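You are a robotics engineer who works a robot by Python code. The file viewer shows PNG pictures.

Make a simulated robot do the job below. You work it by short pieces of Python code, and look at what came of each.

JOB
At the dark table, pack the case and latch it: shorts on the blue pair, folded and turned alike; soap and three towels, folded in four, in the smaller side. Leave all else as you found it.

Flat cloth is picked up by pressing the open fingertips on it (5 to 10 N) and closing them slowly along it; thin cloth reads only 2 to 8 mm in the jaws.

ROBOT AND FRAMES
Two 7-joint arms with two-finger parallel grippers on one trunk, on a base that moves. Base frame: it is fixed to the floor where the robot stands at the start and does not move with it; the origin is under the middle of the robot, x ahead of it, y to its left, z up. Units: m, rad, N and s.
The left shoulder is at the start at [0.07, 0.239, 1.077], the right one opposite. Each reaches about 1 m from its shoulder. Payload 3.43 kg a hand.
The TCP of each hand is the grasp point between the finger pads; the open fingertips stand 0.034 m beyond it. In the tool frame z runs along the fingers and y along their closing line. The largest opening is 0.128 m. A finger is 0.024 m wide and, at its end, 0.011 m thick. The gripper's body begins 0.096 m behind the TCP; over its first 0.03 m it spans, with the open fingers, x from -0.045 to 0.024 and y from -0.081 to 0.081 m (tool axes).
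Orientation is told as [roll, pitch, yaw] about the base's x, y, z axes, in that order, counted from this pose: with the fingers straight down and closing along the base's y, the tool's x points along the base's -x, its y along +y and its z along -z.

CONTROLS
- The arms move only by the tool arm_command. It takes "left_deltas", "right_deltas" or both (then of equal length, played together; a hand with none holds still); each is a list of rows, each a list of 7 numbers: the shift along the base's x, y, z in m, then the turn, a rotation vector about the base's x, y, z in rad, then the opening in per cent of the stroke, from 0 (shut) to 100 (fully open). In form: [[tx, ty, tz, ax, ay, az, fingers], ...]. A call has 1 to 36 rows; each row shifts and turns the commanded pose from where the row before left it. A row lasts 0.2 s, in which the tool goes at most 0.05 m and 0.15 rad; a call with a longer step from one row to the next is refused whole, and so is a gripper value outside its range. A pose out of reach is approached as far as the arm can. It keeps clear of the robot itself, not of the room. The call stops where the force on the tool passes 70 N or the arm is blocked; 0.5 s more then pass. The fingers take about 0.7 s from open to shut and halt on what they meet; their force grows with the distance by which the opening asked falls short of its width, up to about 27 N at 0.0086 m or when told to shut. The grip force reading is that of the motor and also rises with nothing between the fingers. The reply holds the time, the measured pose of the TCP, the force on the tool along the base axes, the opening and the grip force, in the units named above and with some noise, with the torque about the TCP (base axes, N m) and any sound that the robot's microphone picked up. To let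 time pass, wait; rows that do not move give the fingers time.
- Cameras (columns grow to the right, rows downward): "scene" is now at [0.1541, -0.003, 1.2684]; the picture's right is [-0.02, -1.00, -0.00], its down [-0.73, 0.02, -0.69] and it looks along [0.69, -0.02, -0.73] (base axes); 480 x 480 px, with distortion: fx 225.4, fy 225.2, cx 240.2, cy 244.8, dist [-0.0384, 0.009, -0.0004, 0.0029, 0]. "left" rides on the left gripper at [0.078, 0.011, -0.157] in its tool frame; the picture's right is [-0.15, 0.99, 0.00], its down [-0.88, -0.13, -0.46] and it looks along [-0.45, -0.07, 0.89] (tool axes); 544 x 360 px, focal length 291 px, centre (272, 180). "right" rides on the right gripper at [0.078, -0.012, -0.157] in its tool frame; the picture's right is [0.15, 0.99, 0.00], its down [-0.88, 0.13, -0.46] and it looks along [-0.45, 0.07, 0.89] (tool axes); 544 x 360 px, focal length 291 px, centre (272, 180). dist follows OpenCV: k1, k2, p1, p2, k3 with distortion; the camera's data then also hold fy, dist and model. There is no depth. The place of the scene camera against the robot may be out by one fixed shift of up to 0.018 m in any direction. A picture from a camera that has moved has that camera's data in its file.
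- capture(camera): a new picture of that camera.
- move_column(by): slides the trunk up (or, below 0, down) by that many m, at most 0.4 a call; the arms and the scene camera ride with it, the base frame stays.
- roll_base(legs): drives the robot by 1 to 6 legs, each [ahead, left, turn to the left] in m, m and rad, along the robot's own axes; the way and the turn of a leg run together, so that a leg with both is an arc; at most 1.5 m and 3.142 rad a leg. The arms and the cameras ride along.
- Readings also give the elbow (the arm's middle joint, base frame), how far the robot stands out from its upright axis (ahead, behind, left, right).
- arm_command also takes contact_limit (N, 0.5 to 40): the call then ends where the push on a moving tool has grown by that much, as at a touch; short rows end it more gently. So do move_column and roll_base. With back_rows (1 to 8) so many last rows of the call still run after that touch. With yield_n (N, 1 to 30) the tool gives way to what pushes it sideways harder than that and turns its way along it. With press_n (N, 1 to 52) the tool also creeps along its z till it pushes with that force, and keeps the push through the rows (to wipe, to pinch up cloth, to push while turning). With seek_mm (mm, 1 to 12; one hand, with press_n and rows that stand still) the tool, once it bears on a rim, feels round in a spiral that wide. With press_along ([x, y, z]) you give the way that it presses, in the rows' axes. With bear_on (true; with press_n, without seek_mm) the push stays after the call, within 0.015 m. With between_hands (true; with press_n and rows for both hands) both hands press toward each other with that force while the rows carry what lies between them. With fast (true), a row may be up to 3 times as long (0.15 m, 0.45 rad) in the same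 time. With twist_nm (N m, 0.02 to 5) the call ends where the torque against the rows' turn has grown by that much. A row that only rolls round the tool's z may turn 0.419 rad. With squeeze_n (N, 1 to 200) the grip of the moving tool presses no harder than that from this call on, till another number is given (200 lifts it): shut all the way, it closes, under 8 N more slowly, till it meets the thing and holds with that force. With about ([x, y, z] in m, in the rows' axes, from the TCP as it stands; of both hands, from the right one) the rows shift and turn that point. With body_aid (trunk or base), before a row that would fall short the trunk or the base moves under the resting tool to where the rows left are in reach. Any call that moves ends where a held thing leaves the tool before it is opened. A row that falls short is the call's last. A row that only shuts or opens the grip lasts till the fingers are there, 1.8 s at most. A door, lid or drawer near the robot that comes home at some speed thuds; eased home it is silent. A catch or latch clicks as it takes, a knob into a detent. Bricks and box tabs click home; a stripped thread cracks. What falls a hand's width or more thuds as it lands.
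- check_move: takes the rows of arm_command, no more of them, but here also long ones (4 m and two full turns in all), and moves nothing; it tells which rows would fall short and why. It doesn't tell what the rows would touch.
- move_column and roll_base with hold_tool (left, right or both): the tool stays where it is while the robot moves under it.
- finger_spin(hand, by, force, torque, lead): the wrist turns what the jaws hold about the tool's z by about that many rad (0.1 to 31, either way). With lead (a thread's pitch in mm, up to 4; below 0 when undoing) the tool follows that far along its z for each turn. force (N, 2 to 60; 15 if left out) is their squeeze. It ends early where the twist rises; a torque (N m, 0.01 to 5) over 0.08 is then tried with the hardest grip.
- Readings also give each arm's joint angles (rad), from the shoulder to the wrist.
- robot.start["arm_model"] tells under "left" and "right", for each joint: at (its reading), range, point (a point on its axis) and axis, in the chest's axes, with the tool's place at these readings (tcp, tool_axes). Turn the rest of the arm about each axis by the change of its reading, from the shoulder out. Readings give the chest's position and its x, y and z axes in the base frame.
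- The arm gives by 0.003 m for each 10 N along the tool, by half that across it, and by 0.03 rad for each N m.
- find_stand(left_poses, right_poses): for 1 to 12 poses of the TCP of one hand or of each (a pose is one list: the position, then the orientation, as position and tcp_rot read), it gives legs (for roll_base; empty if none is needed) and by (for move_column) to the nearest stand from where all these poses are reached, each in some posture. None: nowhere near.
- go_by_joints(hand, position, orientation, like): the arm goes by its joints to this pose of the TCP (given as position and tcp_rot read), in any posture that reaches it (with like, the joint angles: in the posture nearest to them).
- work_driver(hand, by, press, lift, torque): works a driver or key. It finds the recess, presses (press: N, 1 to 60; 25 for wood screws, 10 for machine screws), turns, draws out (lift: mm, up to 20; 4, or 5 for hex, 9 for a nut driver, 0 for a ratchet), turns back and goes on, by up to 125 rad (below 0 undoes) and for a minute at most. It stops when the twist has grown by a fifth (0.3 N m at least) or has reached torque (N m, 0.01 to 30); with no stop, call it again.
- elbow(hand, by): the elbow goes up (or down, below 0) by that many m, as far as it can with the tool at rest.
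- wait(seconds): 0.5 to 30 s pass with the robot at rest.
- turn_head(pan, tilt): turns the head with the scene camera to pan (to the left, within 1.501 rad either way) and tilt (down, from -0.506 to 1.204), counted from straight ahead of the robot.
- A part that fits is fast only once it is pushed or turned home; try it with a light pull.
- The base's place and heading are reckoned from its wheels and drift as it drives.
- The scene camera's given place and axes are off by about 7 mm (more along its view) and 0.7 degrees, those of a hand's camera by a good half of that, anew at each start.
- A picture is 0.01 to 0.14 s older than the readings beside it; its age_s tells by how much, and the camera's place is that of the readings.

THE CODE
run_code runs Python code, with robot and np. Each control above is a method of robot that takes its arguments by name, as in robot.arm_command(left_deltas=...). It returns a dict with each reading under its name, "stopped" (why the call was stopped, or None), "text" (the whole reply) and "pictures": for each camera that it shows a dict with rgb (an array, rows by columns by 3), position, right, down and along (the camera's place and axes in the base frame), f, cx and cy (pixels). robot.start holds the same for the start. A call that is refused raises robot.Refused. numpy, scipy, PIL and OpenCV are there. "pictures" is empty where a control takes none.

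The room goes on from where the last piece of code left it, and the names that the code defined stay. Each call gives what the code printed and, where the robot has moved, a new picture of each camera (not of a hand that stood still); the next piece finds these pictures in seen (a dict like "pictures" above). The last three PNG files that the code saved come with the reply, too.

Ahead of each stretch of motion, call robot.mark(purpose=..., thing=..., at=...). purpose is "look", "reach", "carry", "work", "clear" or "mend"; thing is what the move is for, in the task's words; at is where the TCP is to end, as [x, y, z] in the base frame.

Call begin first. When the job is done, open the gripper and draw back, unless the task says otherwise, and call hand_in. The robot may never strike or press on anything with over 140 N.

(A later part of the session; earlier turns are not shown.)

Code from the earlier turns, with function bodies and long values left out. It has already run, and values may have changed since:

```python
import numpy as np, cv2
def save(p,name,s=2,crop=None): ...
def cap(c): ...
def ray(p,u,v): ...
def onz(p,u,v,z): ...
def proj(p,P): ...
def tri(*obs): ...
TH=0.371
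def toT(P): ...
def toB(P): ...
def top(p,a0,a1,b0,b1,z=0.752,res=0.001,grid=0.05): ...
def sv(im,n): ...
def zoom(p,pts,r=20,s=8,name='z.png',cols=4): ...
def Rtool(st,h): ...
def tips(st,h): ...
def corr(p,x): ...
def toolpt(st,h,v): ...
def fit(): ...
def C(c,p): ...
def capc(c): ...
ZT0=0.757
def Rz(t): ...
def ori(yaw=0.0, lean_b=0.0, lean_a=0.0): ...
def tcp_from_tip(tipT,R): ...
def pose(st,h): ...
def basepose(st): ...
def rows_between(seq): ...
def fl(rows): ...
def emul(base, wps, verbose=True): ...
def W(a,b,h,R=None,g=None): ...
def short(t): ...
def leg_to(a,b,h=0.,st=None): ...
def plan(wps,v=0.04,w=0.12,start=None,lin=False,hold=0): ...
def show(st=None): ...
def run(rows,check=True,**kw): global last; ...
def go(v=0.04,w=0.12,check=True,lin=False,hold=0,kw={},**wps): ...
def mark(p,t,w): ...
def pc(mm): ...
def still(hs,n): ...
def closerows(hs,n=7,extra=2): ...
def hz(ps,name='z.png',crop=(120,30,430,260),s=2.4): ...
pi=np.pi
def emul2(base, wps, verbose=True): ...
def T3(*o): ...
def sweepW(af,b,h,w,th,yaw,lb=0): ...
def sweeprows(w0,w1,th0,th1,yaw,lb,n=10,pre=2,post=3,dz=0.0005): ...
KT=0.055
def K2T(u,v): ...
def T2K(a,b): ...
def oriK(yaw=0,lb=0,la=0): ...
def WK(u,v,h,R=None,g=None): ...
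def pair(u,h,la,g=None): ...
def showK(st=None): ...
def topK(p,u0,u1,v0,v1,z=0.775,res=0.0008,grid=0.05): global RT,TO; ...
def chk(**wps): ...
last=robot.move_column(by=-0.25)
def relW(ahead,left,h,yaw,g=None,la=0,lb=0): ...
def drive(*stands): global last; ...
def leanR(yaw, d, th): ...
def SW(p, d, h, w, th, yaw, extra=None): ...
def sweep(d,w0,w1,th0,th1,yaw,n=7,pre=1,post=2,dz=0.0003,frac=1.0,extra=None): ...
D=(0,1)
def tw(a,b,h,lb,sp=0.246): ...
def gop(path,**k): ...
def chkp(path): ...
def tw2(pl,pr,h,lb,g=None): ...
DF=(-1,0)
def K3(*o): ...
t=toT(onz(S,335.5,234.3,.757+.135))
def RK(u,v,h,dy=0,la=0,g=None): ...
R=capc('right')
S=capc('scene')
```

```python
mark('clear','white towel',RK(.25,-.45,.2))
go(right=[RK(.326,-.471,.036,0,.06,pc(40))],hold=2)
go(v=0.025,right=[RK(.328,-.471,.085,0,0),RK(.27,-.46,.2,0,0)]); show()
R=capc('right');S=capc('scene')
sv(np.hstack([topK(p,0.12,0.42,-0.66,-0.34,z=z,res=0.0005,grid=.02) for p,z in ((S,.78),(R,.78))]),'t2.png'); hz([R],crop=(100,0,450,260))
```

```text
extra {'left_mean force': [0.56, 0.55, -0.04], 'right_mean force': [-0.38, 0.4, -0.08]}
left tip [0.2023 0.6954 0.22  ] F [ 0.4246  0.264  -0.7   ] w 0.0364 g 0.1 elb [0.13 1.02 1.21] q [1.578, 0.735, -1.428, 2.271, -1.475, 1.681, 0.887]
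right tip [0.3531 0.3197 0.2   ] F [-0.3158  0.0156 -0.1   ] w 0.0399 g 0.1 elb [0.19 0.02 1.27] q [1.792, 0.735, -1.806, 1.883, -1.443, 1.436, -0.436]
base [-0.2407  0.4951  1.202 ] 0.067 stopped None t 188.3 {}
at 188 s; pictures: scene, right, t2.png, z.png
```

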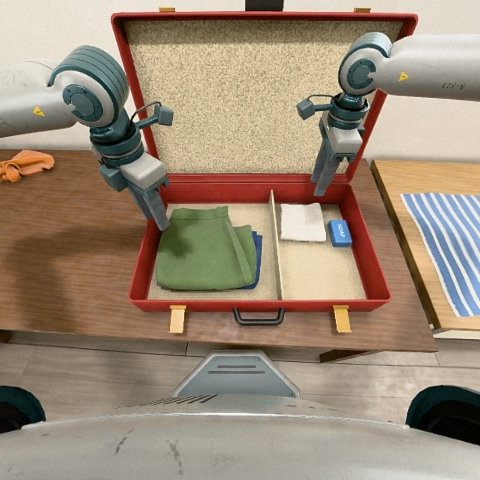

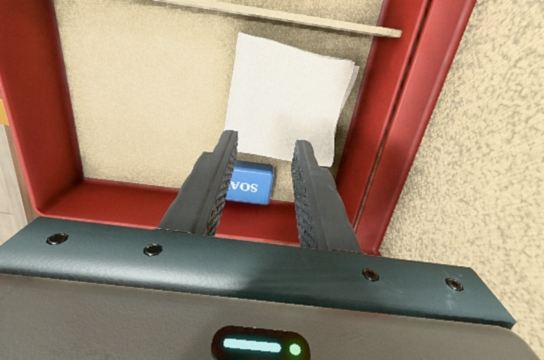

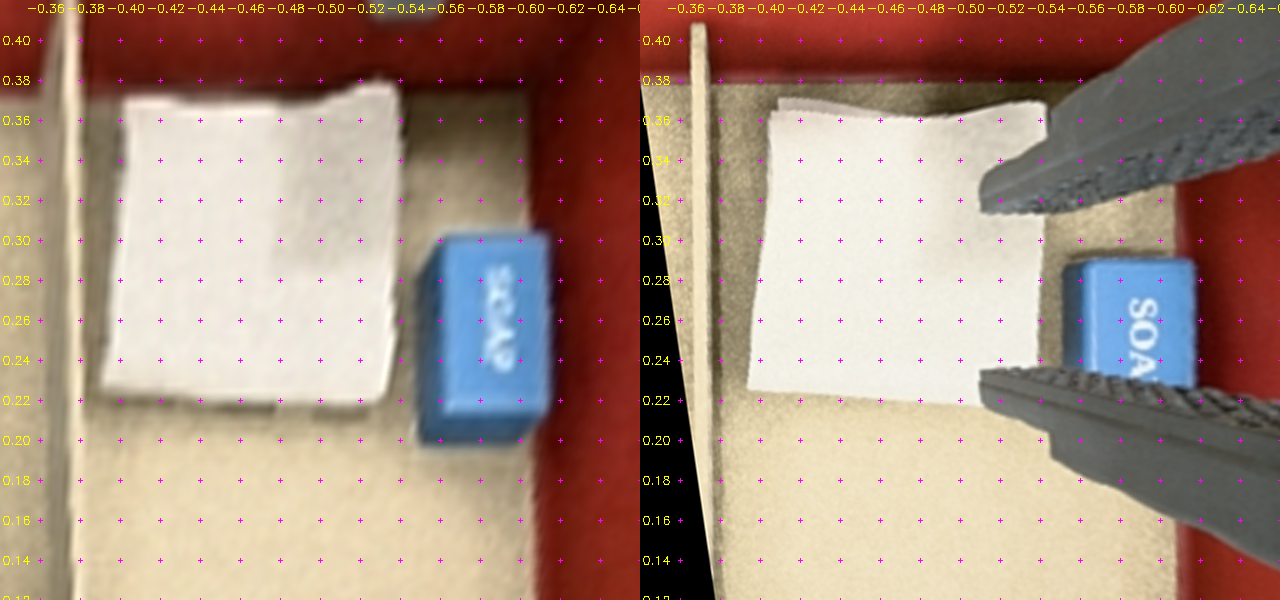

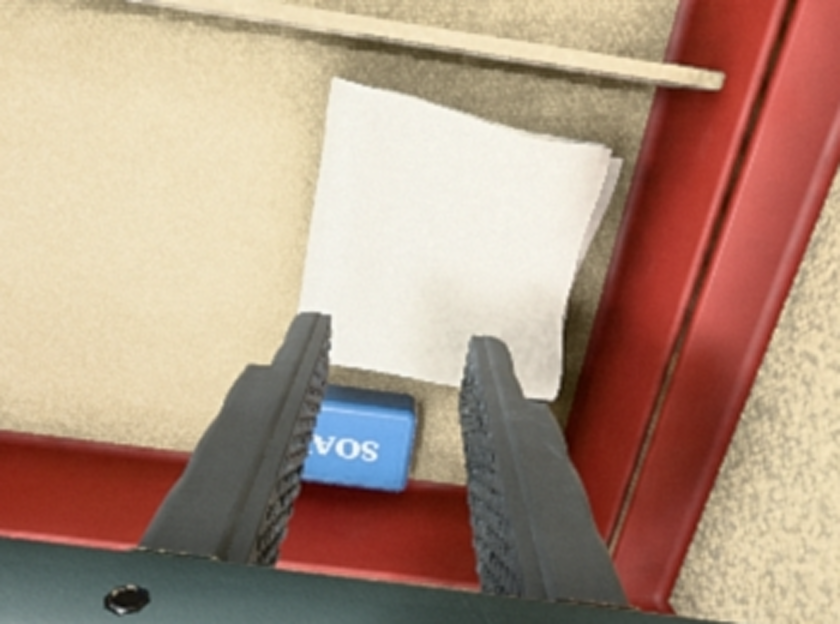

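```python
for base in [(-0.20,1.25,0.7,1.2),(-0.20,1.25,0.7,1.16),(-0.20,1.29,0.7,1.2),(-0.20,1.29,0.7,1.16)]:
  for ar in (0.545,0.565):
    Lw=[SW((.34,1.617),D,.06,.038,.07,pi),SW((.34,1.617),D,.003,.038,.07,pi),SW((.34,1.645),D,.003,.01,.13,pi)]
    Rw=[SW((ar,1.60),D,.06,.038,.07,pi),SW((ar,1.60),D,.003,.038,.07,pi),SW((ar,1.63),D,.003,.01,.13,pi)]
    t=emul(base,dict(left=Lw,right=Rw),False); print(base,ar,t['text'][:150])
```

```text
(-0.2, 1.25, 0.7, 1.2) 0.545 every row is in reach
(-0.2, 1.25, 0.7, 1.2) 0.565 every row is in reach
(-0.2, 1.25, 0.7, 1.16) 0.545 every row is in reach
(-0.2, 1.25, 0.7, 1.16) 0.565 every row is in reach
(-0.2, 1.29, 0.7, 1.2) 0.545 every row is in reach
(-0.2, 1.29, 0.7, 1.2) 0.565 every row is in reach
(-0.2, 1.29, 0.7, 1.16) 0.545 every row is in reach
(-0.2, 1.29, 0.7, 1.16) 0.565 every row is in reach
at 188 s; pictures: scene
```

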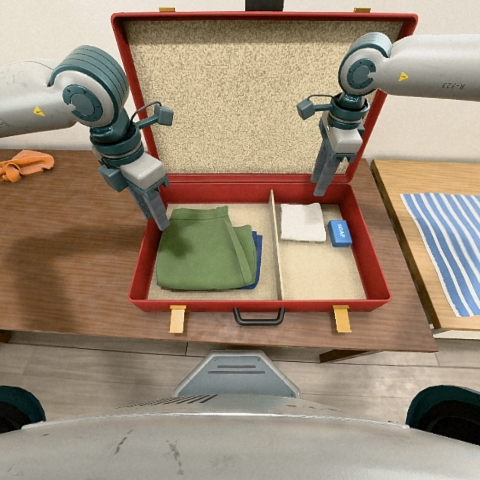

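```python
mark('reach','grey towel',W(.34,1.635,0))
go(w=0.14,left=[relW(.55,-.02,.2,pi-.7,pc(38))],right=[relW(.55,-.29,.2,pi-.7,pc(38))]); show()
o,th=basepose(last); print('elbow rel',Rz(-th)@(np.array(last['left_elbow'])-o))
```

```text
left tip [0.3096 0.5113 0.1998] F [ 0.2538  0.6524 -1.    ] w 0.0364 g 0.0 elb [0.23 0.84 1.2 ] q [1.553, 0.246, -1.473, 1.758, -1.576, 1.667, 0.812]
right tip [0.3256 0.2421 0.2003] F [0.1036 0.8181 0.    ] w 0.0369 g 0.1 elb [ 0.14 -0.04  1.28] q [1.881, 0.909, -1.913, 1.983, -1.431, 1.412, 1.733]
base [-0.2407  0.4951  1.202 ] 0.067 stopped None t 193.3 {}
elbow rel [ 0.4919  0.3127 -0.004 ]
at 193 s; pictures: scene, right, left
```

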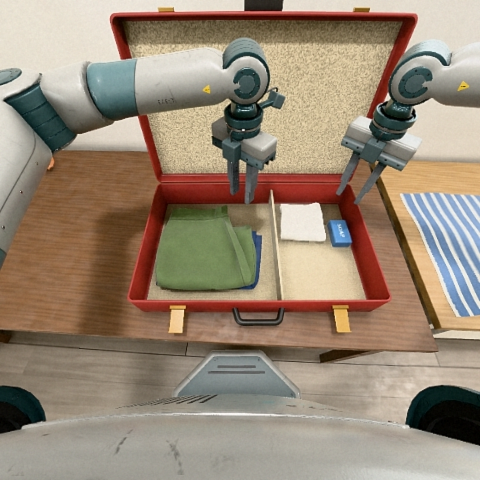

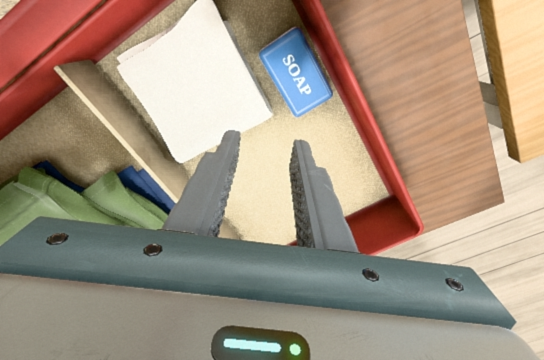

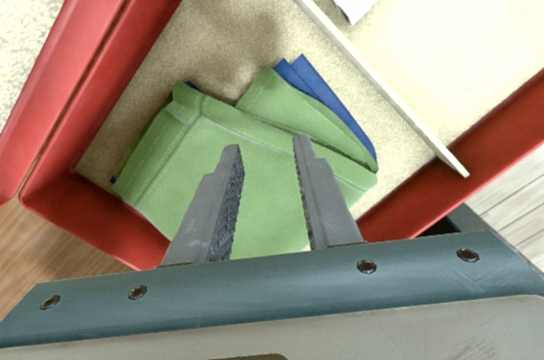

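```python
drive((-0.30,0.95,0.2),(-0.21,1.24,0.7)); show()
S=capc('scene')
go(v=0.035,left=[SW((.34,1.615),D,.05,.038,.07,pi)],right=[W(.49,1.52,.14,ori(pi,-.05)),SW((.565,1.598),D,.05,.038,.07,pi)]) if False else None
go(v=0.035,left=[W(.29,1.60,.13,ori(pi,-.04)),SW((.34,1.615),D,.05,.038,.07,pi)],right=[W(.50,1.54,.14,ori(pi,-.04)),SW((.565,1.598),D,.05,.038,.07,pi)]); show()
L=capc('left');R=capc('right')
sv(np.hstack([top(L,.27,.43,1.54,1.70,z=.762,res=.0003,grid=.02),top(R,.48,.64,1.54,1.70,z=.762,res=.0003,grid=.02)]),'t1.png')
```

```text
left tip [0.231  1.5712 0.1997] F [ 0.3884  0.1708 -0.3   ] w 0.0364 g 0.1 elb [-0.03  1.79  1.2 ] q [1.552, 0.244, -1.475, 1.758, -1.576, 1.667, 0.812]
right tip [0.4008 1.3627 0.2005] F [-0.0414  0.4453 -0.1   ] w 0.0369 g 0.1 elb [0.42 1.03 1.28] q [1.881, 0.909, -1.913, 1.984, -1.431, 1.412, 1.733]
base [-0.2098  1.237   1.202 ] 0.691 stopped None t 198.5 {}
left tip [0.3398 1.6341 0.0511] F [-0.202  -0.2433 -0.4   ] w 0.0364 g 0.1 elb [0.02 1.73 1.12] q [1.393, 0.072, -1.613, 1.216, -1.787, 1.48, 0.475]
right tip [0.5674 1.6193 0.0513] F [-0.1139  0.2589 -0.5   ] w 0.0369 g 0.1 elb [0.34 1.35 1.14] q [1.452, 0.127, -1.801, 0.377, -1.344, 1.312, 0.925]
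base [-0.2098  1.2369  1.2012] 0.691 stopped None t 201.3 {}
at 201 s; pictures: scene, right, left, t1.png
```

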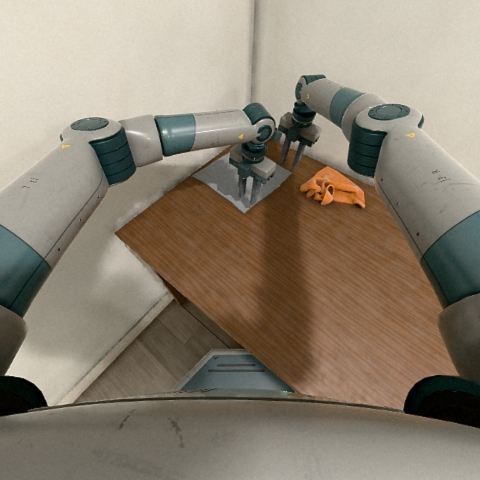

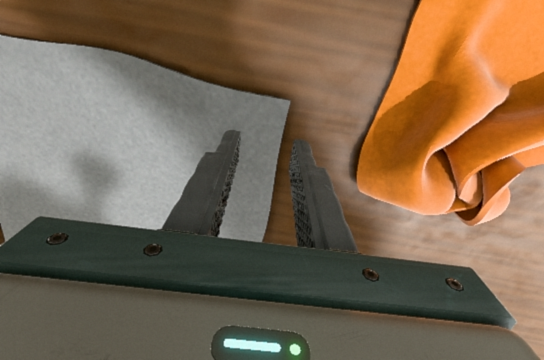

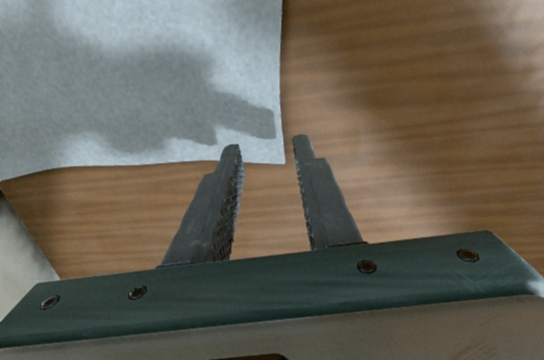

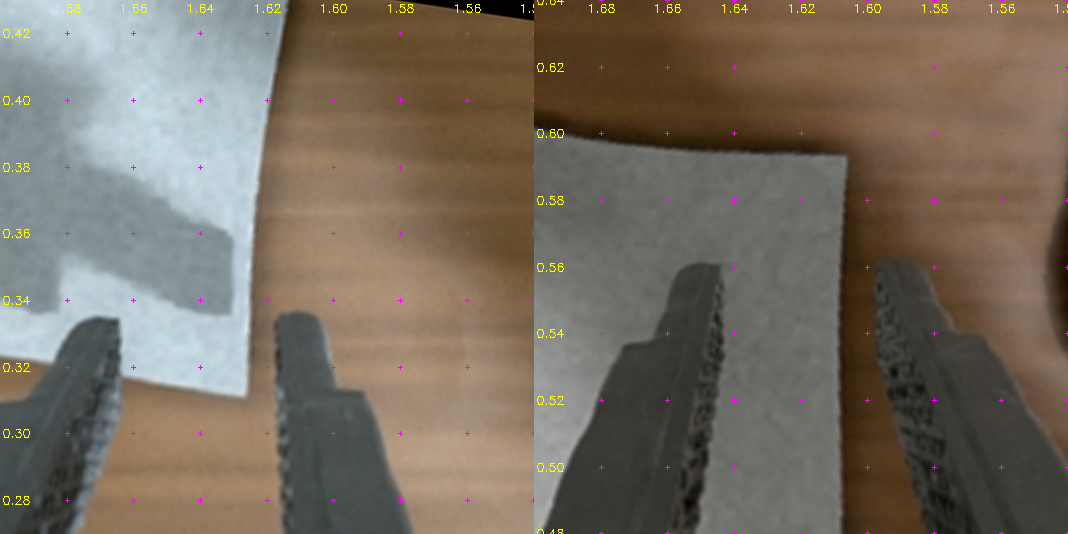

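```python
go(v=0.022,left=[SW((.338,1.620),D,.008,.038,.07,pi)],right=[SW((.556,1.602),D,.008,.038,.07,pi)])
mark('work','grey towel',W(.2,1.5,0.02))
run(still(['left','right'],5),check=False,press_n=7); show()
rw=sweep(D,.038,.010,.07,.13,pi)
run({'left':rw,'right':rw},check=False,press_n=7); show()
go(v=0.015,left=[W(.33,1.638,.04,ori(pi,-.2))],right=[W(.548,1.62,.04,ori(pi,-.2))]); show()
hz([capc('left'),capc('right')])
```

```text
extra {'left_mean force': [0.2, 0.59, 4.38], 'right_mean force': [0.95, 0.1, 4.74]}
left tip [0.3379 1.6409 0.0056] F [-0.1655  1.7812  8.7   ] w 0.0386 g 0.1 elb [0.02 1.72 1.1 ] q [1.333, 0.054, -1.642, 1.14, -1.819, 1.429, 0.431]
right tip [0.5563 1.6223 0.0049] F [ 1.662  -0.9684  7.9   ] w 0.0367 g 0.0 elb [0.31 1.38 1.11] q [1.372, 0.04, -1.791, 0.204, -1.342, 1.274, 0.841]
base [-0.2098  1.2369  1.2013] 0.691 stopped None t 203.7 {}
extra {'left_mean force': [1.83, -1.26, 6.45], 'right_mean force': [0.39, -1.38, 6.33]}
left tip [0.3387 1.6525 0.0056] F [ 1.8172 -1.6726  6.6   ] w 0.0053 g 17.6 elb [0.02 1.72 1.1 ] q [1.346, 0.045, -1.672, 1.14, -1.855, 1.438, 0.449]
right tip [0.5559 1.6353 0.0054] F [-0.0416 -1.486   6.7   ] w 0.0044 g 27.1 elb [0.33 1.36 1.11] q [1.379, 0.101, -1.778, 0.337, -1.339, 1.208, 0.908]
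base [-0.2098  1.2369  1.2012] 0.691 stopped None t 206.5 {}
left tip [0.33   1.6394 0.0363] F [ 0.4764  0.6731 -0.4   ] w 0.0048 g 16.1 elb [0.02 1.73 1.12] q [1.395, 0.054, -1.684, 1.269, -1.878, 1.504, 0.565]
right tip [0.5455 1.6189 0.0366] F [ 0.2175  0.5592 -0.6   ] w 0.0044 g 26.5 elb [0.39 1.27 1.15] q [1.459, 0.337, -1.799, 0.826, -1.384, 1.117, 1.147]
base [-0.2098  1.2369  1.2011] 0.691 stopped None t 207.7 {}
at 208 s; pictures: scene, right, left, z.png
```

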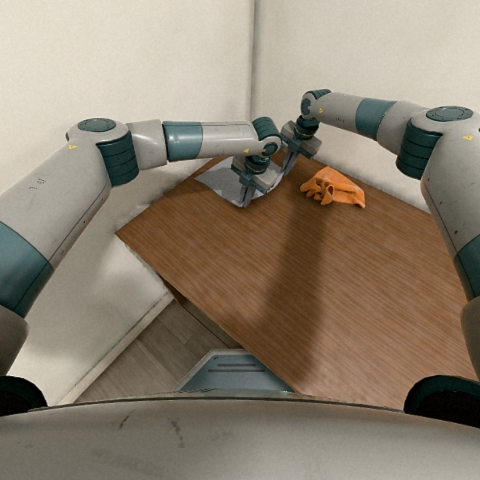

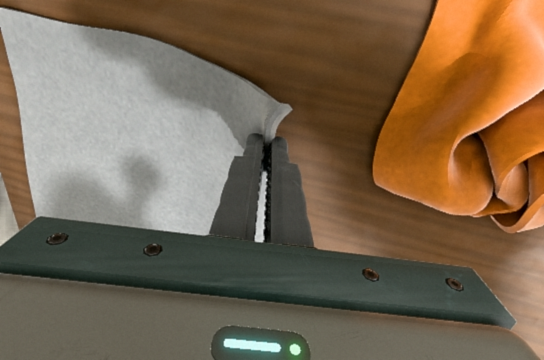

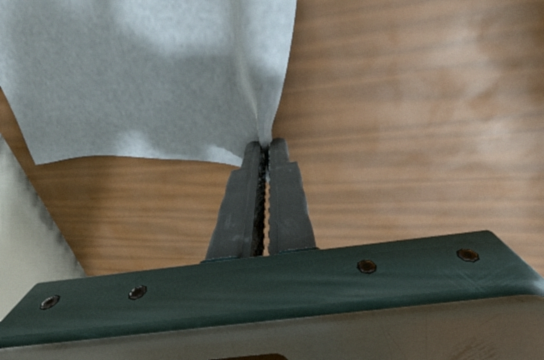

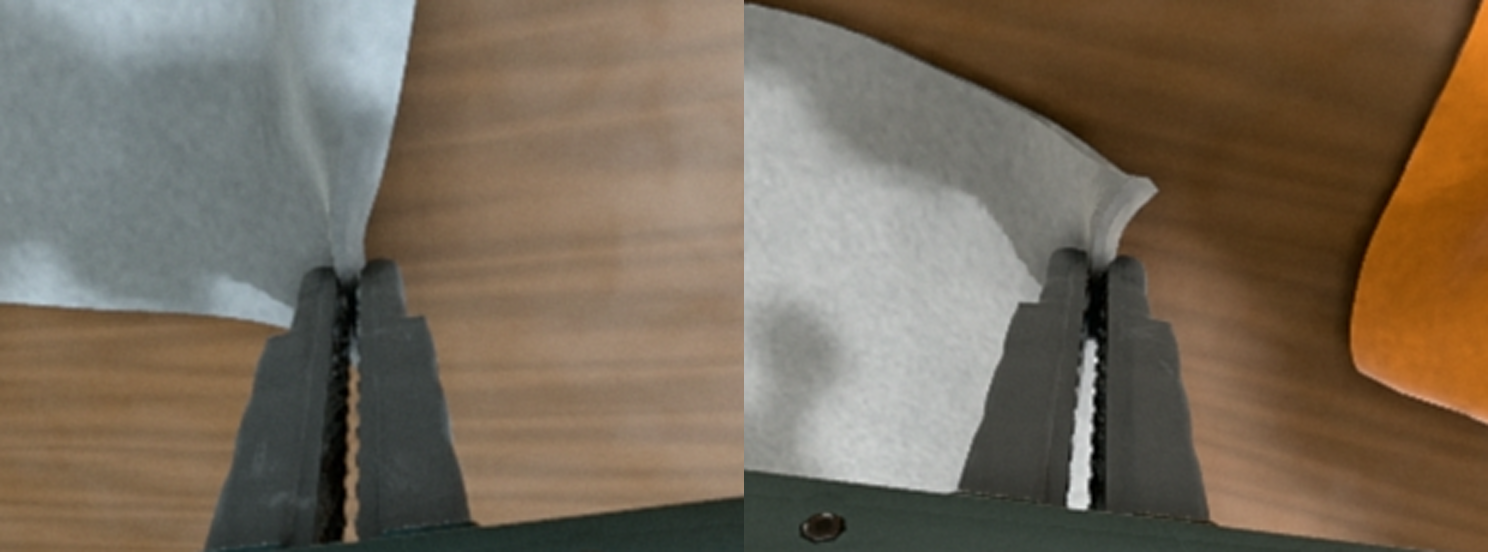

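```python
gop([tw2((.28,1.605),(.498,1.588),.05,-.2),tw2((.235,1.56),(.453,1.547),.06,-.2)],v=0.025); show()
o,th=basepose(last); oT=toT(o)
drive((oT[0]-0.07,oT[1]-0.11,th-TH)); show()
gop([tw2((.16,1.37),(.378,1.366),.08,-.15),tw2((.16,1.28),(.378,1.28),.10,-.1)],v=0.028); show()
S=capc('scene');L=capc('left');R=capc('right')
sv(np.hstack([top(p,0.08,0.5,1.2,1.58,z=.762,res=0.0007,grid=0.02) for p in (S,L,R)]),'t1.png')
```

```text
left tip [0.2343 1.5595 0.0599] F [ 1.2687  1.3306 -0.6   ] w 0.0048 g 16.5 elb [0.   1.75 1.13] q [1.401, 0.129, -1.684, 1.733, -1.881, 1.623, 0.934]
right tip [0.453  1.5461 0.0605] F [-0.1346  0.4816  0.1   ] w 0.0044 g 26.6 elb [0.42 1.17 1.19] q [1.566, 0.595, -1.881, 1.499, -1.566, 1.054, 1.595]
base [-0.2098  1.2369  1.2011] 0.691 stopped None t 209.6 {}
left tip [0.165  1.4503 0.0601] F [ 0.5903  0.4142 -0.6   ] w 0.0048 g 16.1 elb [-0.06  1.64  1.13] q [1.401, 0.129, -1.684, 1.733, -1.881, 1.623, 0.935]
right tip [0.3837 1.4369 0.0605] F [-0.2796  0.1088 -0.7   ] w 0.0044 g 26.8 elb [0.35 1.06 1.19] q [1.564, 0.595, -1.881, 1.499, -1.566, 1.054, 1.597]
base [-0.2803  1.13    1.2012] 0.69 stopped None t 211.8 {}
left tip [0.1598 1.2803 0.1004] F [ 0.4195  0.8025 -0.6   ] w 0.0048 g 16.6 elb [-0.    1.55  1.13] q [1.388, -0.131, -1.606, 1.749, -1.796, 1.684, 1.189]
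right tip [0.3783 1.2807 0.1002] F [-0.0414  0.4453 -0.4   ] w 0.0044 g 27.3 elb [0.35 0.93 1.22] q [1.674, 0.904, -1.927, 1.834, -1.587, 1.183, 1.613]
base [-0.2803  1.13    1.2043] 0.69 stopped None t 213.7 {}
at 214 s; pictures: scene, right, left, t1.png
```

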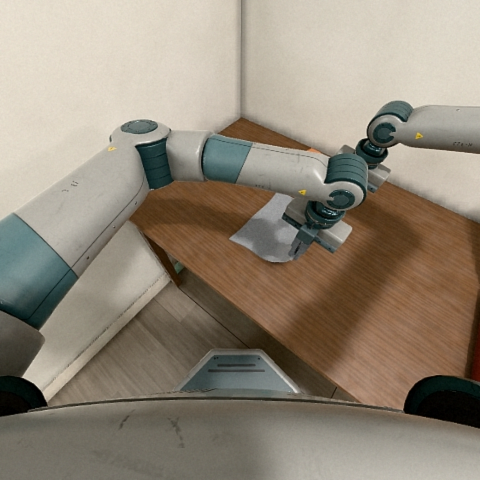

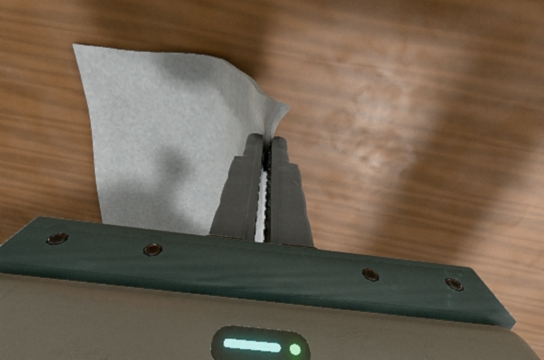

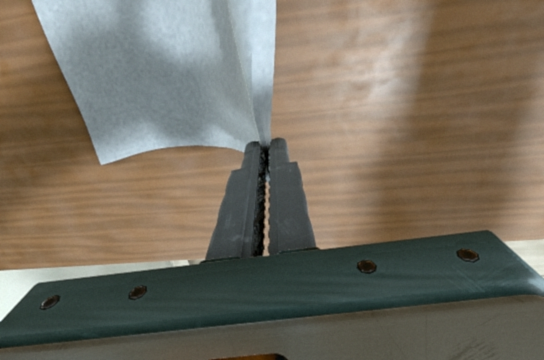

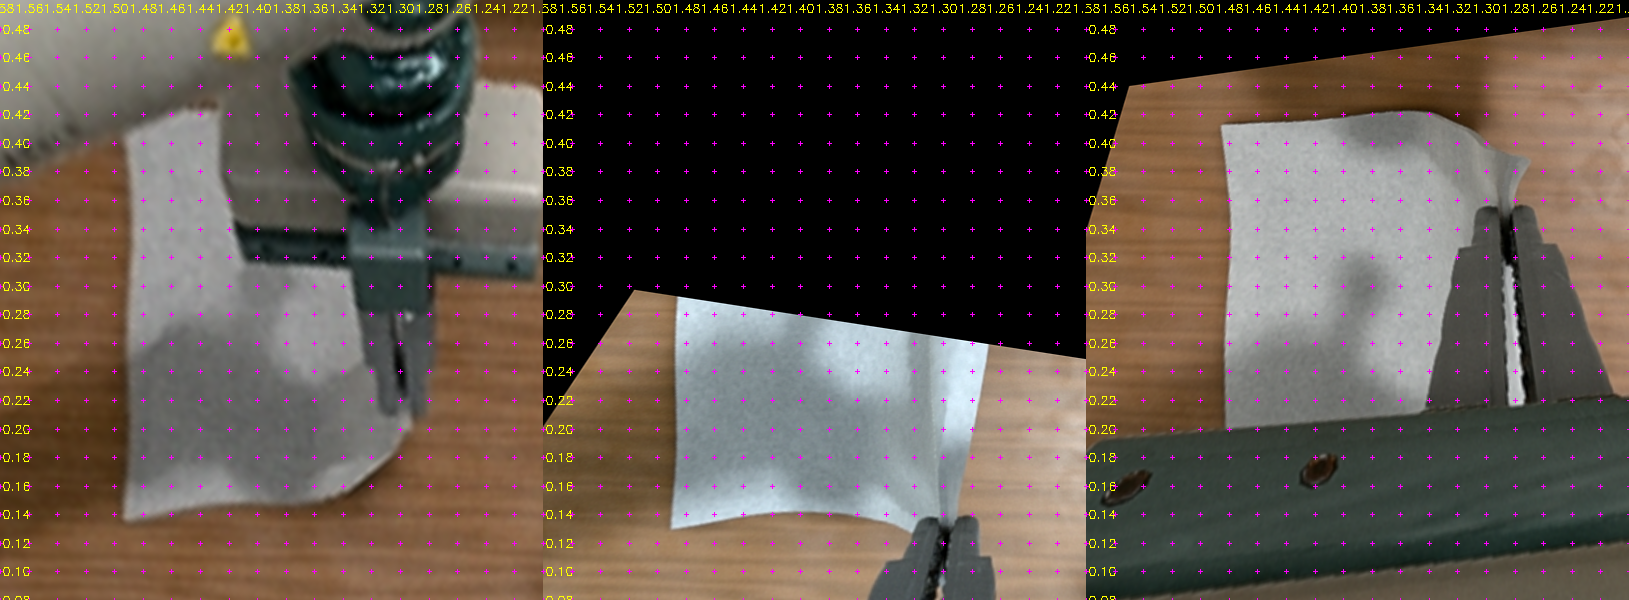

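```python
gop([tw2((.159,1.346),(.377,1.344),.115,.1),tw2((.157,1.421),(.376,1.418),.065,.35),tw2((.157,1.463),(.376,1.459),.02,.55)],v=0.02); show()
R=capc('right');L=capc('left');hz([L,R])
mark('clear','grey towel',W(.16,1.49,0.13))
gop([tw2((.157,1.463),(.376,1.459),.022,.55,pc(20))],hold=2)
gop([tw2((.157,1.49),(.376,1.486),.035,.5),tw2((.15,1.49),(.39,1.47),.11,.2,pc(40))],v=0.022); show()
S=capc('scene');L=capc('left');R=capc('right')
sv(np.hstack([top(p,0.08,0.46,1.28,1.56,z=.764,res=0.0005,grid=0.02) for p in (S,L,R)]),'t1.png')
```

```text
CHECK: right hand would fall short: row 12 (row 12: the arm is stretched; short by 0.011 m and 0.035 rad; the last pose is in reach with the trunk moved by -0.2 m; with body_aid the robot looks for a place from which the rows are in reach)
Traceback (most recent call last):
  File "code64", line 1, in <module>
    gop([tw2((.159,1.346),(.377,1.344),.115,.1),tw2((.157,1.421),(.376,1.418),.065,.35),tw2((.157,1.463),(.376,1.459),.02,.55)],v=0.02); show()
    ~~~^^^^^^^^^^^^^^^^^^^^^^^^^^^^^^^^^^^^^^^^^^^^^^^^^^^^^^^^^^^^^^^^^^^^^^^^^^^^^^^^^^^^^^^^^^^^^^^^^^^^^^^^^^^^^^^^^^^^^^^^^^^^^^^^
  File "code49", line 2, in gop
    def gop(path,**k): return go(left=[p[0] for p in path],right=[p[1] for p in path],**k)
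                              ~~^^^^^^^^^^^^^^^^^^^^^^^^^^^^^^^^^^^^^^^^^^^^^^^^^^^^^^^^^^
  File "code13", line 57, in go
    return run(plan(wps,v,w,lin=lin,hold=hold),check,**kw)
  File "code13", line 49, in run
    print('CHECK:',t['text']); raise RuntimeError('falls short')
                               ^^^^^^^^^^^^^^^^^^^^^^^^^^^^^^^^^
RuntimeError: falls short
at 214 s; pictures: scene
```

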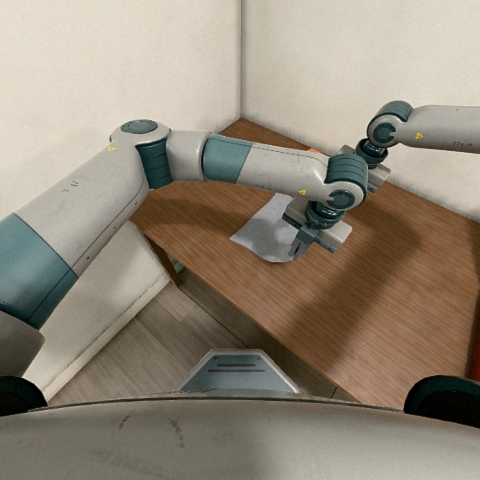

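```python
gop([tw2((.159,1.346),(.377,1.344),.115,.1),tw2((.157,1.421),(.376,1.418),.065,.28),tw2((.157,1.463),(.376,1.459),.02,.40)],v=0.02); show()
R=capc('right');L=capc('left');hz([L,R])
mark('clear','grey towel',W(.16,1.49,0.13))
gop([tw2((.157,1.463),(.376,1.459),.021,.40,pc(20))],hold=2)
gop([tw2((.157,1.492),(.376,1.488),.033,.3),tw2((.15,1.49),(.39,1.47),.11,.1,pc(40))],v=0.022); show()
S=capc('scene');L=capc('left');R=capc('right')
sv(np.hstack([top(p,0.08,0.46,1.28,1.56,z=.764,res=0.0005,grid=0.02) for p in (S,L,R)]),'t1.png')
```

```text
left tip [0.1576 1.4633 0.0198] F [-0.026  -1.1702 -0.7   ] w 0.0043 g 26.9 elb [-0.16  1.69  1.04] q [1.159, 0.358, -1.421, 1.555, -1.604, 1.384, 0.443]
right tip [0.3762 1.459  0.0194] F [-1.1184  0.4351 -0.4   ] w 0.0043 g 27.0 elb [0.25 1.26 1.14] q [1.447, 0.052, -1.984, 0.67, -1.428, 1.599, 1.309]
base [-0.2803  1.13    1.2044] 0.69 stopped None t 217.5 {}
extra {'left_mean force': [-0.45, -0.59, -0.49], 'right_mean force': [-1.09, -0.37, -0.2]}
left tip [0.1509 1.4898 0.1098] F [-0.1501  0.1657  0.    ] w 0.0394 g 0.0 elb [-0.13  1.7   1.12] q [1.367, 0.34, -1.464, 1.735, -1.677, 1.573, 0.698]
right tip [0.3893 1.4692 0.11  ] F [-0.5643  0.756  -0.4   ] w 0.0396 g 0.1 elb [0.32 1.17 1.22] q [1.641, 0.325, -1.911, 1.133, -1.382, 1.405, 1.461]
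base [-0.2803  1.13    1.2015] 0.69 stopped None t 220.0 {}
at 220 s; pictures: scene, right, left, z.png, t1.png
```

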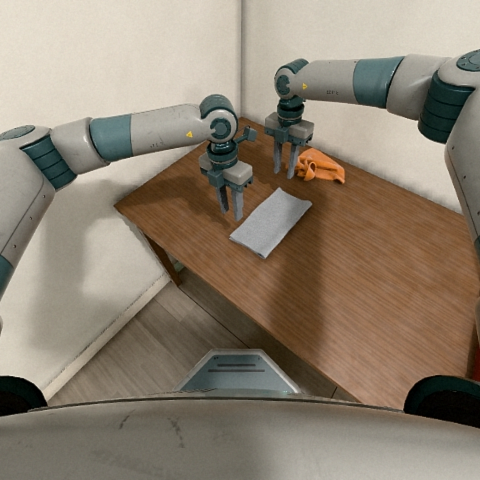

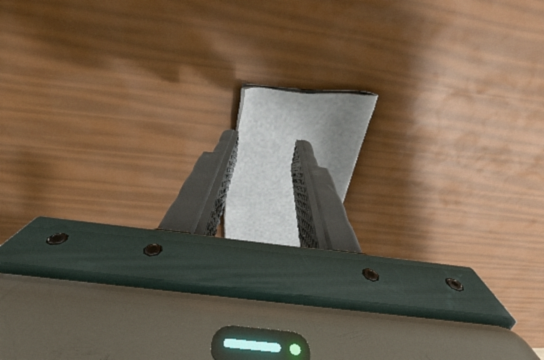

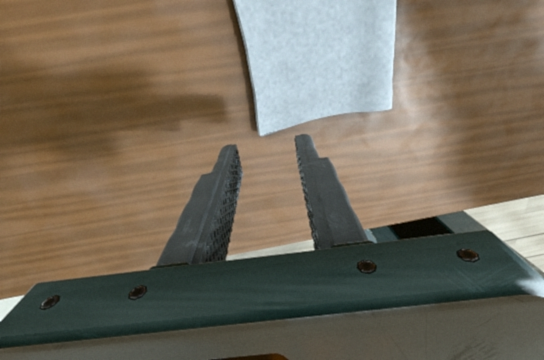

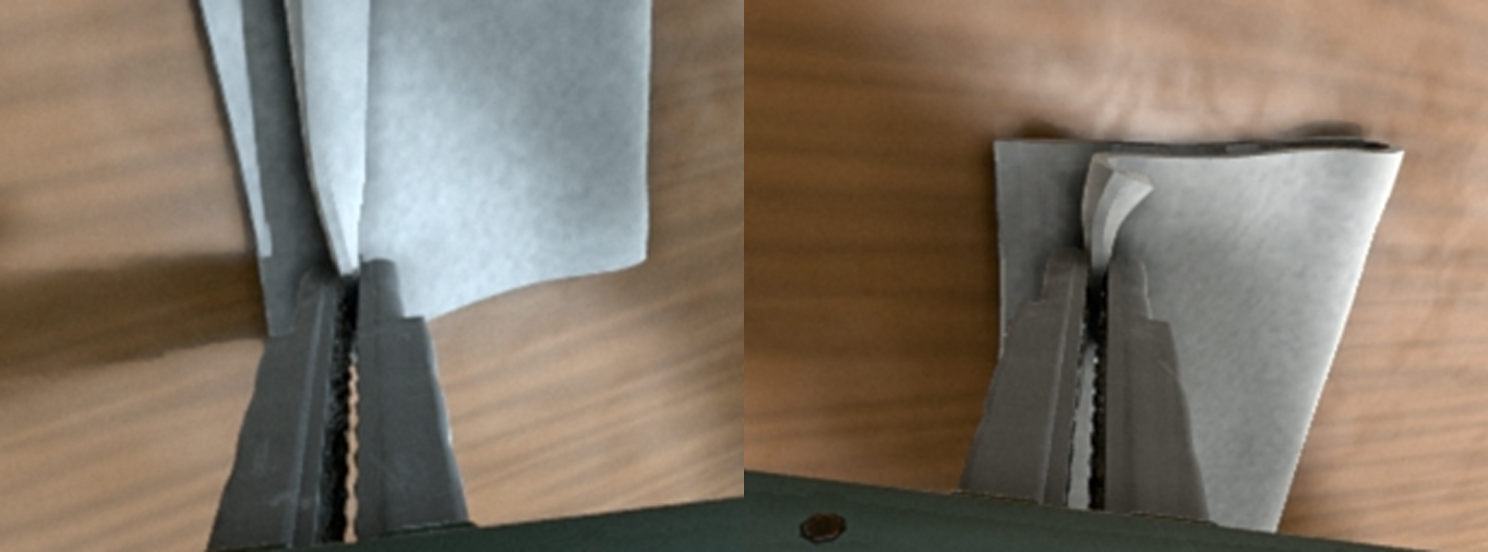

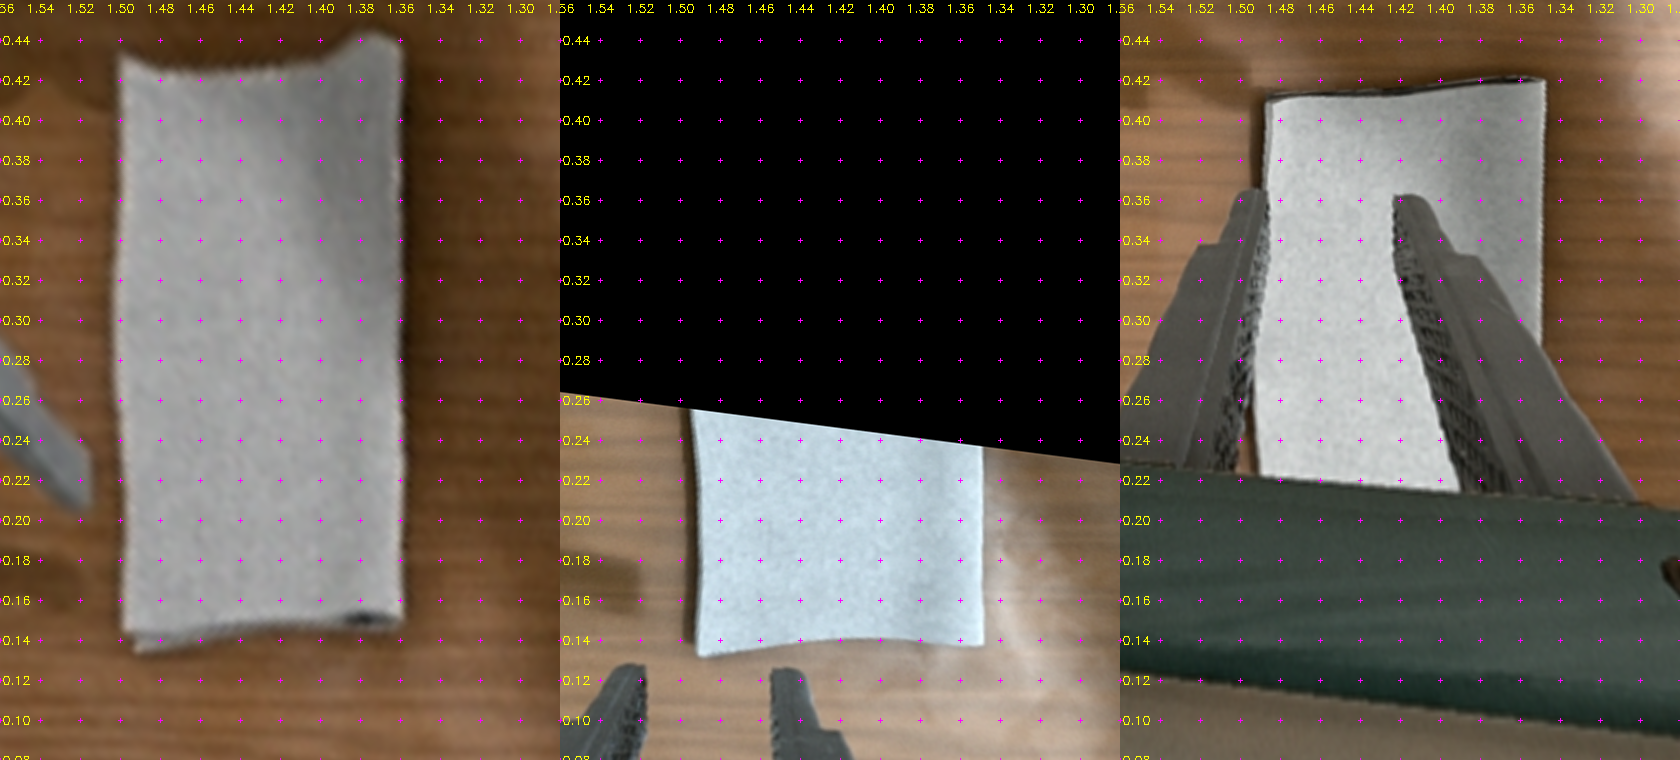

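```python
mark('reach','grey towel',W(.40,1.42,0))
go(v=0.03,w=0.14,left=[relW(.52,.07,.17,pi-.69),relW(.48,.14,.21,pi-.69)],right=[W(.40,1.435,.085,ori(pi+1.0,0.03)),SW((.422,1.42),DF,.04,.048,.11,-pi/2)]); show()
R=capc('right')
sv(top(R,.35,.47,1.33,1.51,z=.764,res=.0003,grid=.02),'t1.png')
```

```text
left tip [0.0003 1.544  0.2102] F [ 0.0363  0.0932 -0.2   ] w 0.0394 g 0.1 elb [-0.25  1.77  1.18] q [1.506, 0.656, -1.374, 2.194, -1.524, 1.726, 0.845]
right tip [0.3981 1.4208 0.043 ] F [-0.0518 -0.409   0.2   ] w 0.0466 g 0.0 elb [0.34 1.1  1.16] q [1.492, 0.492, -1.805, 1.215, -1.429, 1.306, -0.182]
base [-0.2803  1.13    1.2016] 0.69 stopped None t 223.7 {}
at 224 s; pictures: scene, right, left, t1.png
```

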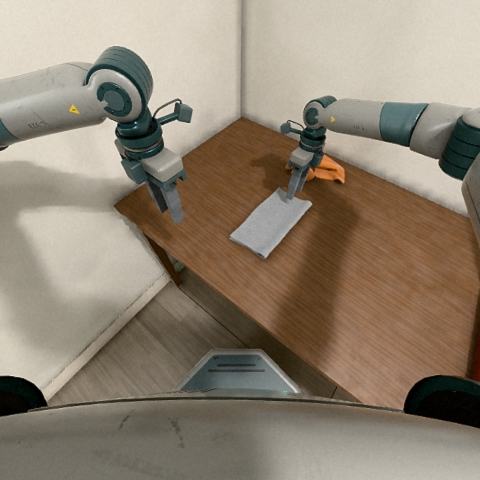

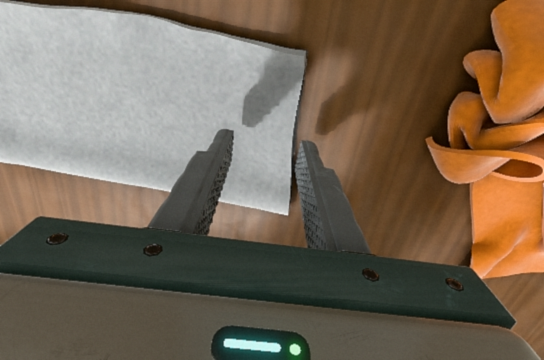

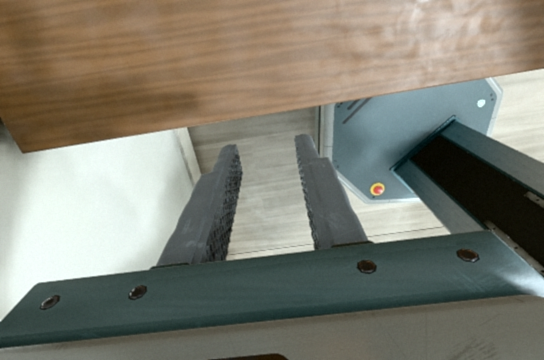

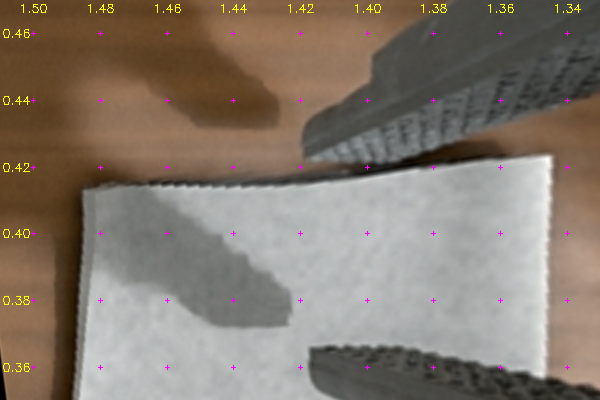

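```python
RO1=R
go(v=0.02,right=[SW((.423,1.419),DF,.008,.048,.11,-pi/2)])
mark('work','grey towel',W(.38,1.419,0))
run(still(['right'],5),check=False,press_n=7)
run({'right':sweep(DF,.048,.014,.11,.19,-pi/2,n=8,post=3)},check=False,press_n=7); show()
mark('carry','grey towel',WK(.15,-.46,.03))
go(v=0.022,right=[W(.37,1.419,.07,ori(-pi/2,0,.1)),W(.345,1.415,.14,ori(-pi/2,0,.05))]); show()
R=capc('right');S=capc('scene'); RO2=R; SO2=S; hz([R],crop=(100,0,544,300),s=2.5)
```

```text
extra {'left_mean force': [0.08, 0.06, -0.21], 'right_mean force': [-0.34, 0.31, 3.53]}
extra {'left_mean force': [0.25, 0.14, -0.19], 'right_mean force': [-0.65, 0.63, 9.32]}
left tip [-0.0002  1.5439  0.2103] F [0.2226 0.0207 0.    ] w 0.0394 g 0.1 elb [-0.25  1.77  1.18] q [1.506, 0.656, -1.374, 2.192, -1.524, 1.726, 0.843]
right tip [0.3819 1.4202 0.0099] F [-1.0665  0.8441  8.4   ] w 0.0088 g 26.8 elb [0.34 1.11 1.14] q [1.422, 0.471, -1.78, 1.143, -1.386, 1.304, -0.251]
base [-0.2803  1.13    1.2016] 0.69 stopped None t 228.9 {}
left tip [0.0004 1.5439 0.2102] F [ 0.7611  0.0258 -0.5   ] w 0.0394 g 0.2 elb [-0.25  1.77  1.18] q [1.506, 0.656, -1.374, 2.192, -1.524, 1.726, 0.843]
right tip [0.3451 1.4141 0.136 ] F [-0.5592  0.2175 -1.1   ] w 0.0082 g 25.6 elb [0.35 1.08 1.22] q [1.639, 0.555, -1.778, 1.531, -1.461, 1.396, 0.073]
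base [-0.2803  1.13    1.2016] 0.69 stopped None t 230.9 {}
at 231 s; pictures: scene, right, z.png
```

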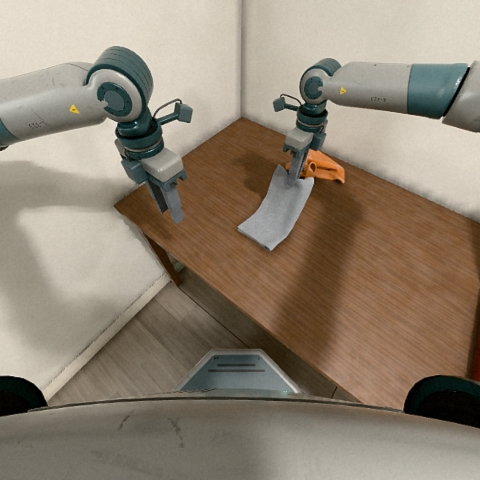

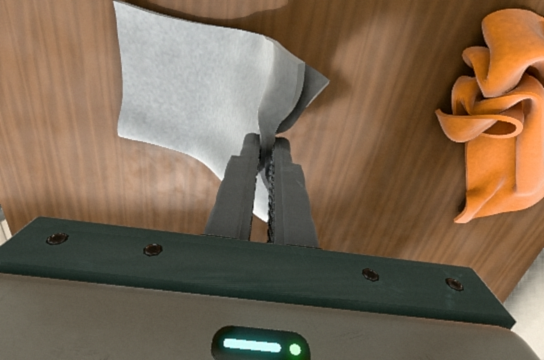

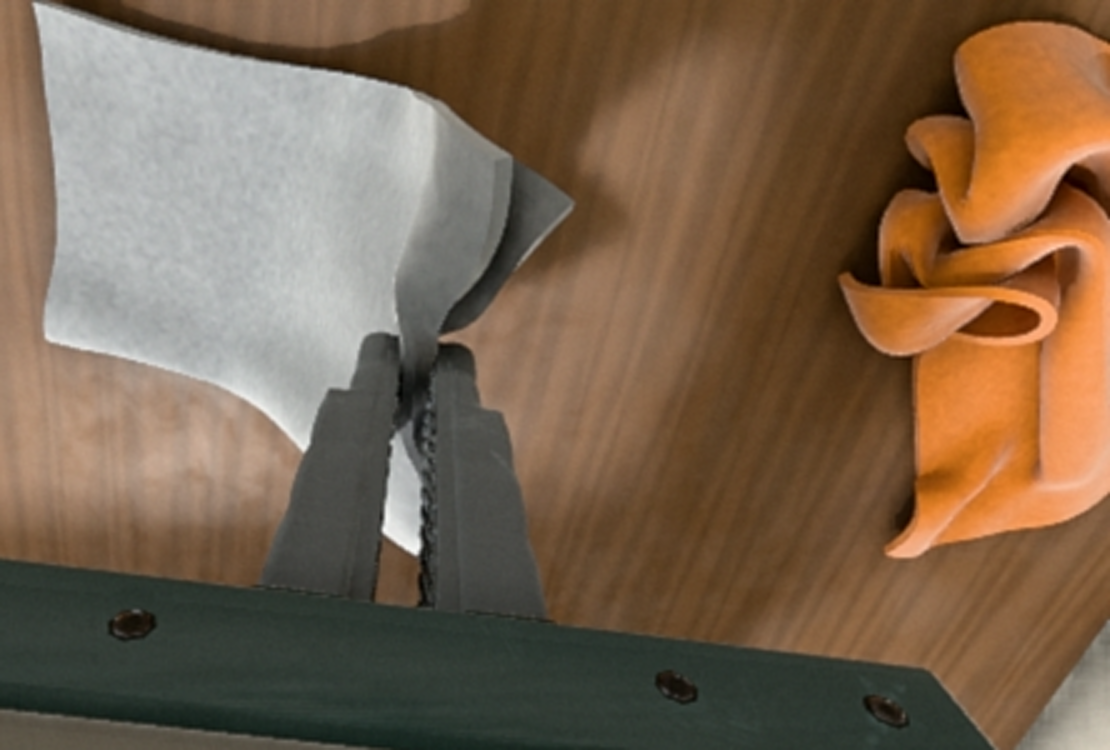

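```python
go(v=0.035,right=[W(.30,1.39,.26,ori(-pi/2+.1,0,0)),relW(.55,-.2,.375,-pi/2,la=-.05)]); show()
RO3=capc('right');SO3=capc('scene')
drive((-0.31,0.85,0.1),(*K2T(-0.38,-0.26),KT)); show(); showK()
R=capc('right');S=capc('scene'); save(S,'z1.png',4,(200,80,440,350))
sv(np.hstack([topK(p,-0.05,0.45,-0.68,-0.3,z=z,res=0.0007) for p,z in ((S,.767),(R,.767))]),'t2.png')
```

```text
left tip [0.0006 1.5439 0.2101] F [ 0.466  -0.1813  0.2   ] w 0.0394 g 0.1 elb [-0.25  1.77  1.18] q [1.504, 0.656, -1.374, 2.19, -1.525, 1.726, 0.841]
right tip [0.2717 1.3256 0.3752] F [-0.7093  0.3832 -0.5   ] w 0.0078 g 24.6 elb [0.34 0.99 1.34] q [1.991, 0.714, -1.578, 1.902, -1.237, 1.703, -0.36]
base [-0.2803  1.13    1.2024] 0.69 stopped None t 236.8 {}
left tip [0.1639 0.6608 0.2104] F [ 0.0207 -0.2226 -0.2   ] w 0.0394 g 0.1 elb [0.09 0.99 1.18] q [1.504, 0.654, -1.374, 2.192, -1.525, 1.726, 0.843]
right tip [0.2562 0.3252 0.375 ] F [ 0.1968  0.7818 -0.5   ] w 0.0077 g 24.5 elb [0.11 0.02 1.34] q [1.99, 0.717, -1.576, 1.906, -1.237, 1.702, -0.363]
base [-0.3052  0.4851  1.2024] 0.065 stopped None t 241.3 {}
left K [ 0.1001 -0.1089] 0.2104
right K [ 0.1738 -0.449 ] 0.375
at 241 s; pictures: scene, right, left, z1.png, t2.png
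```

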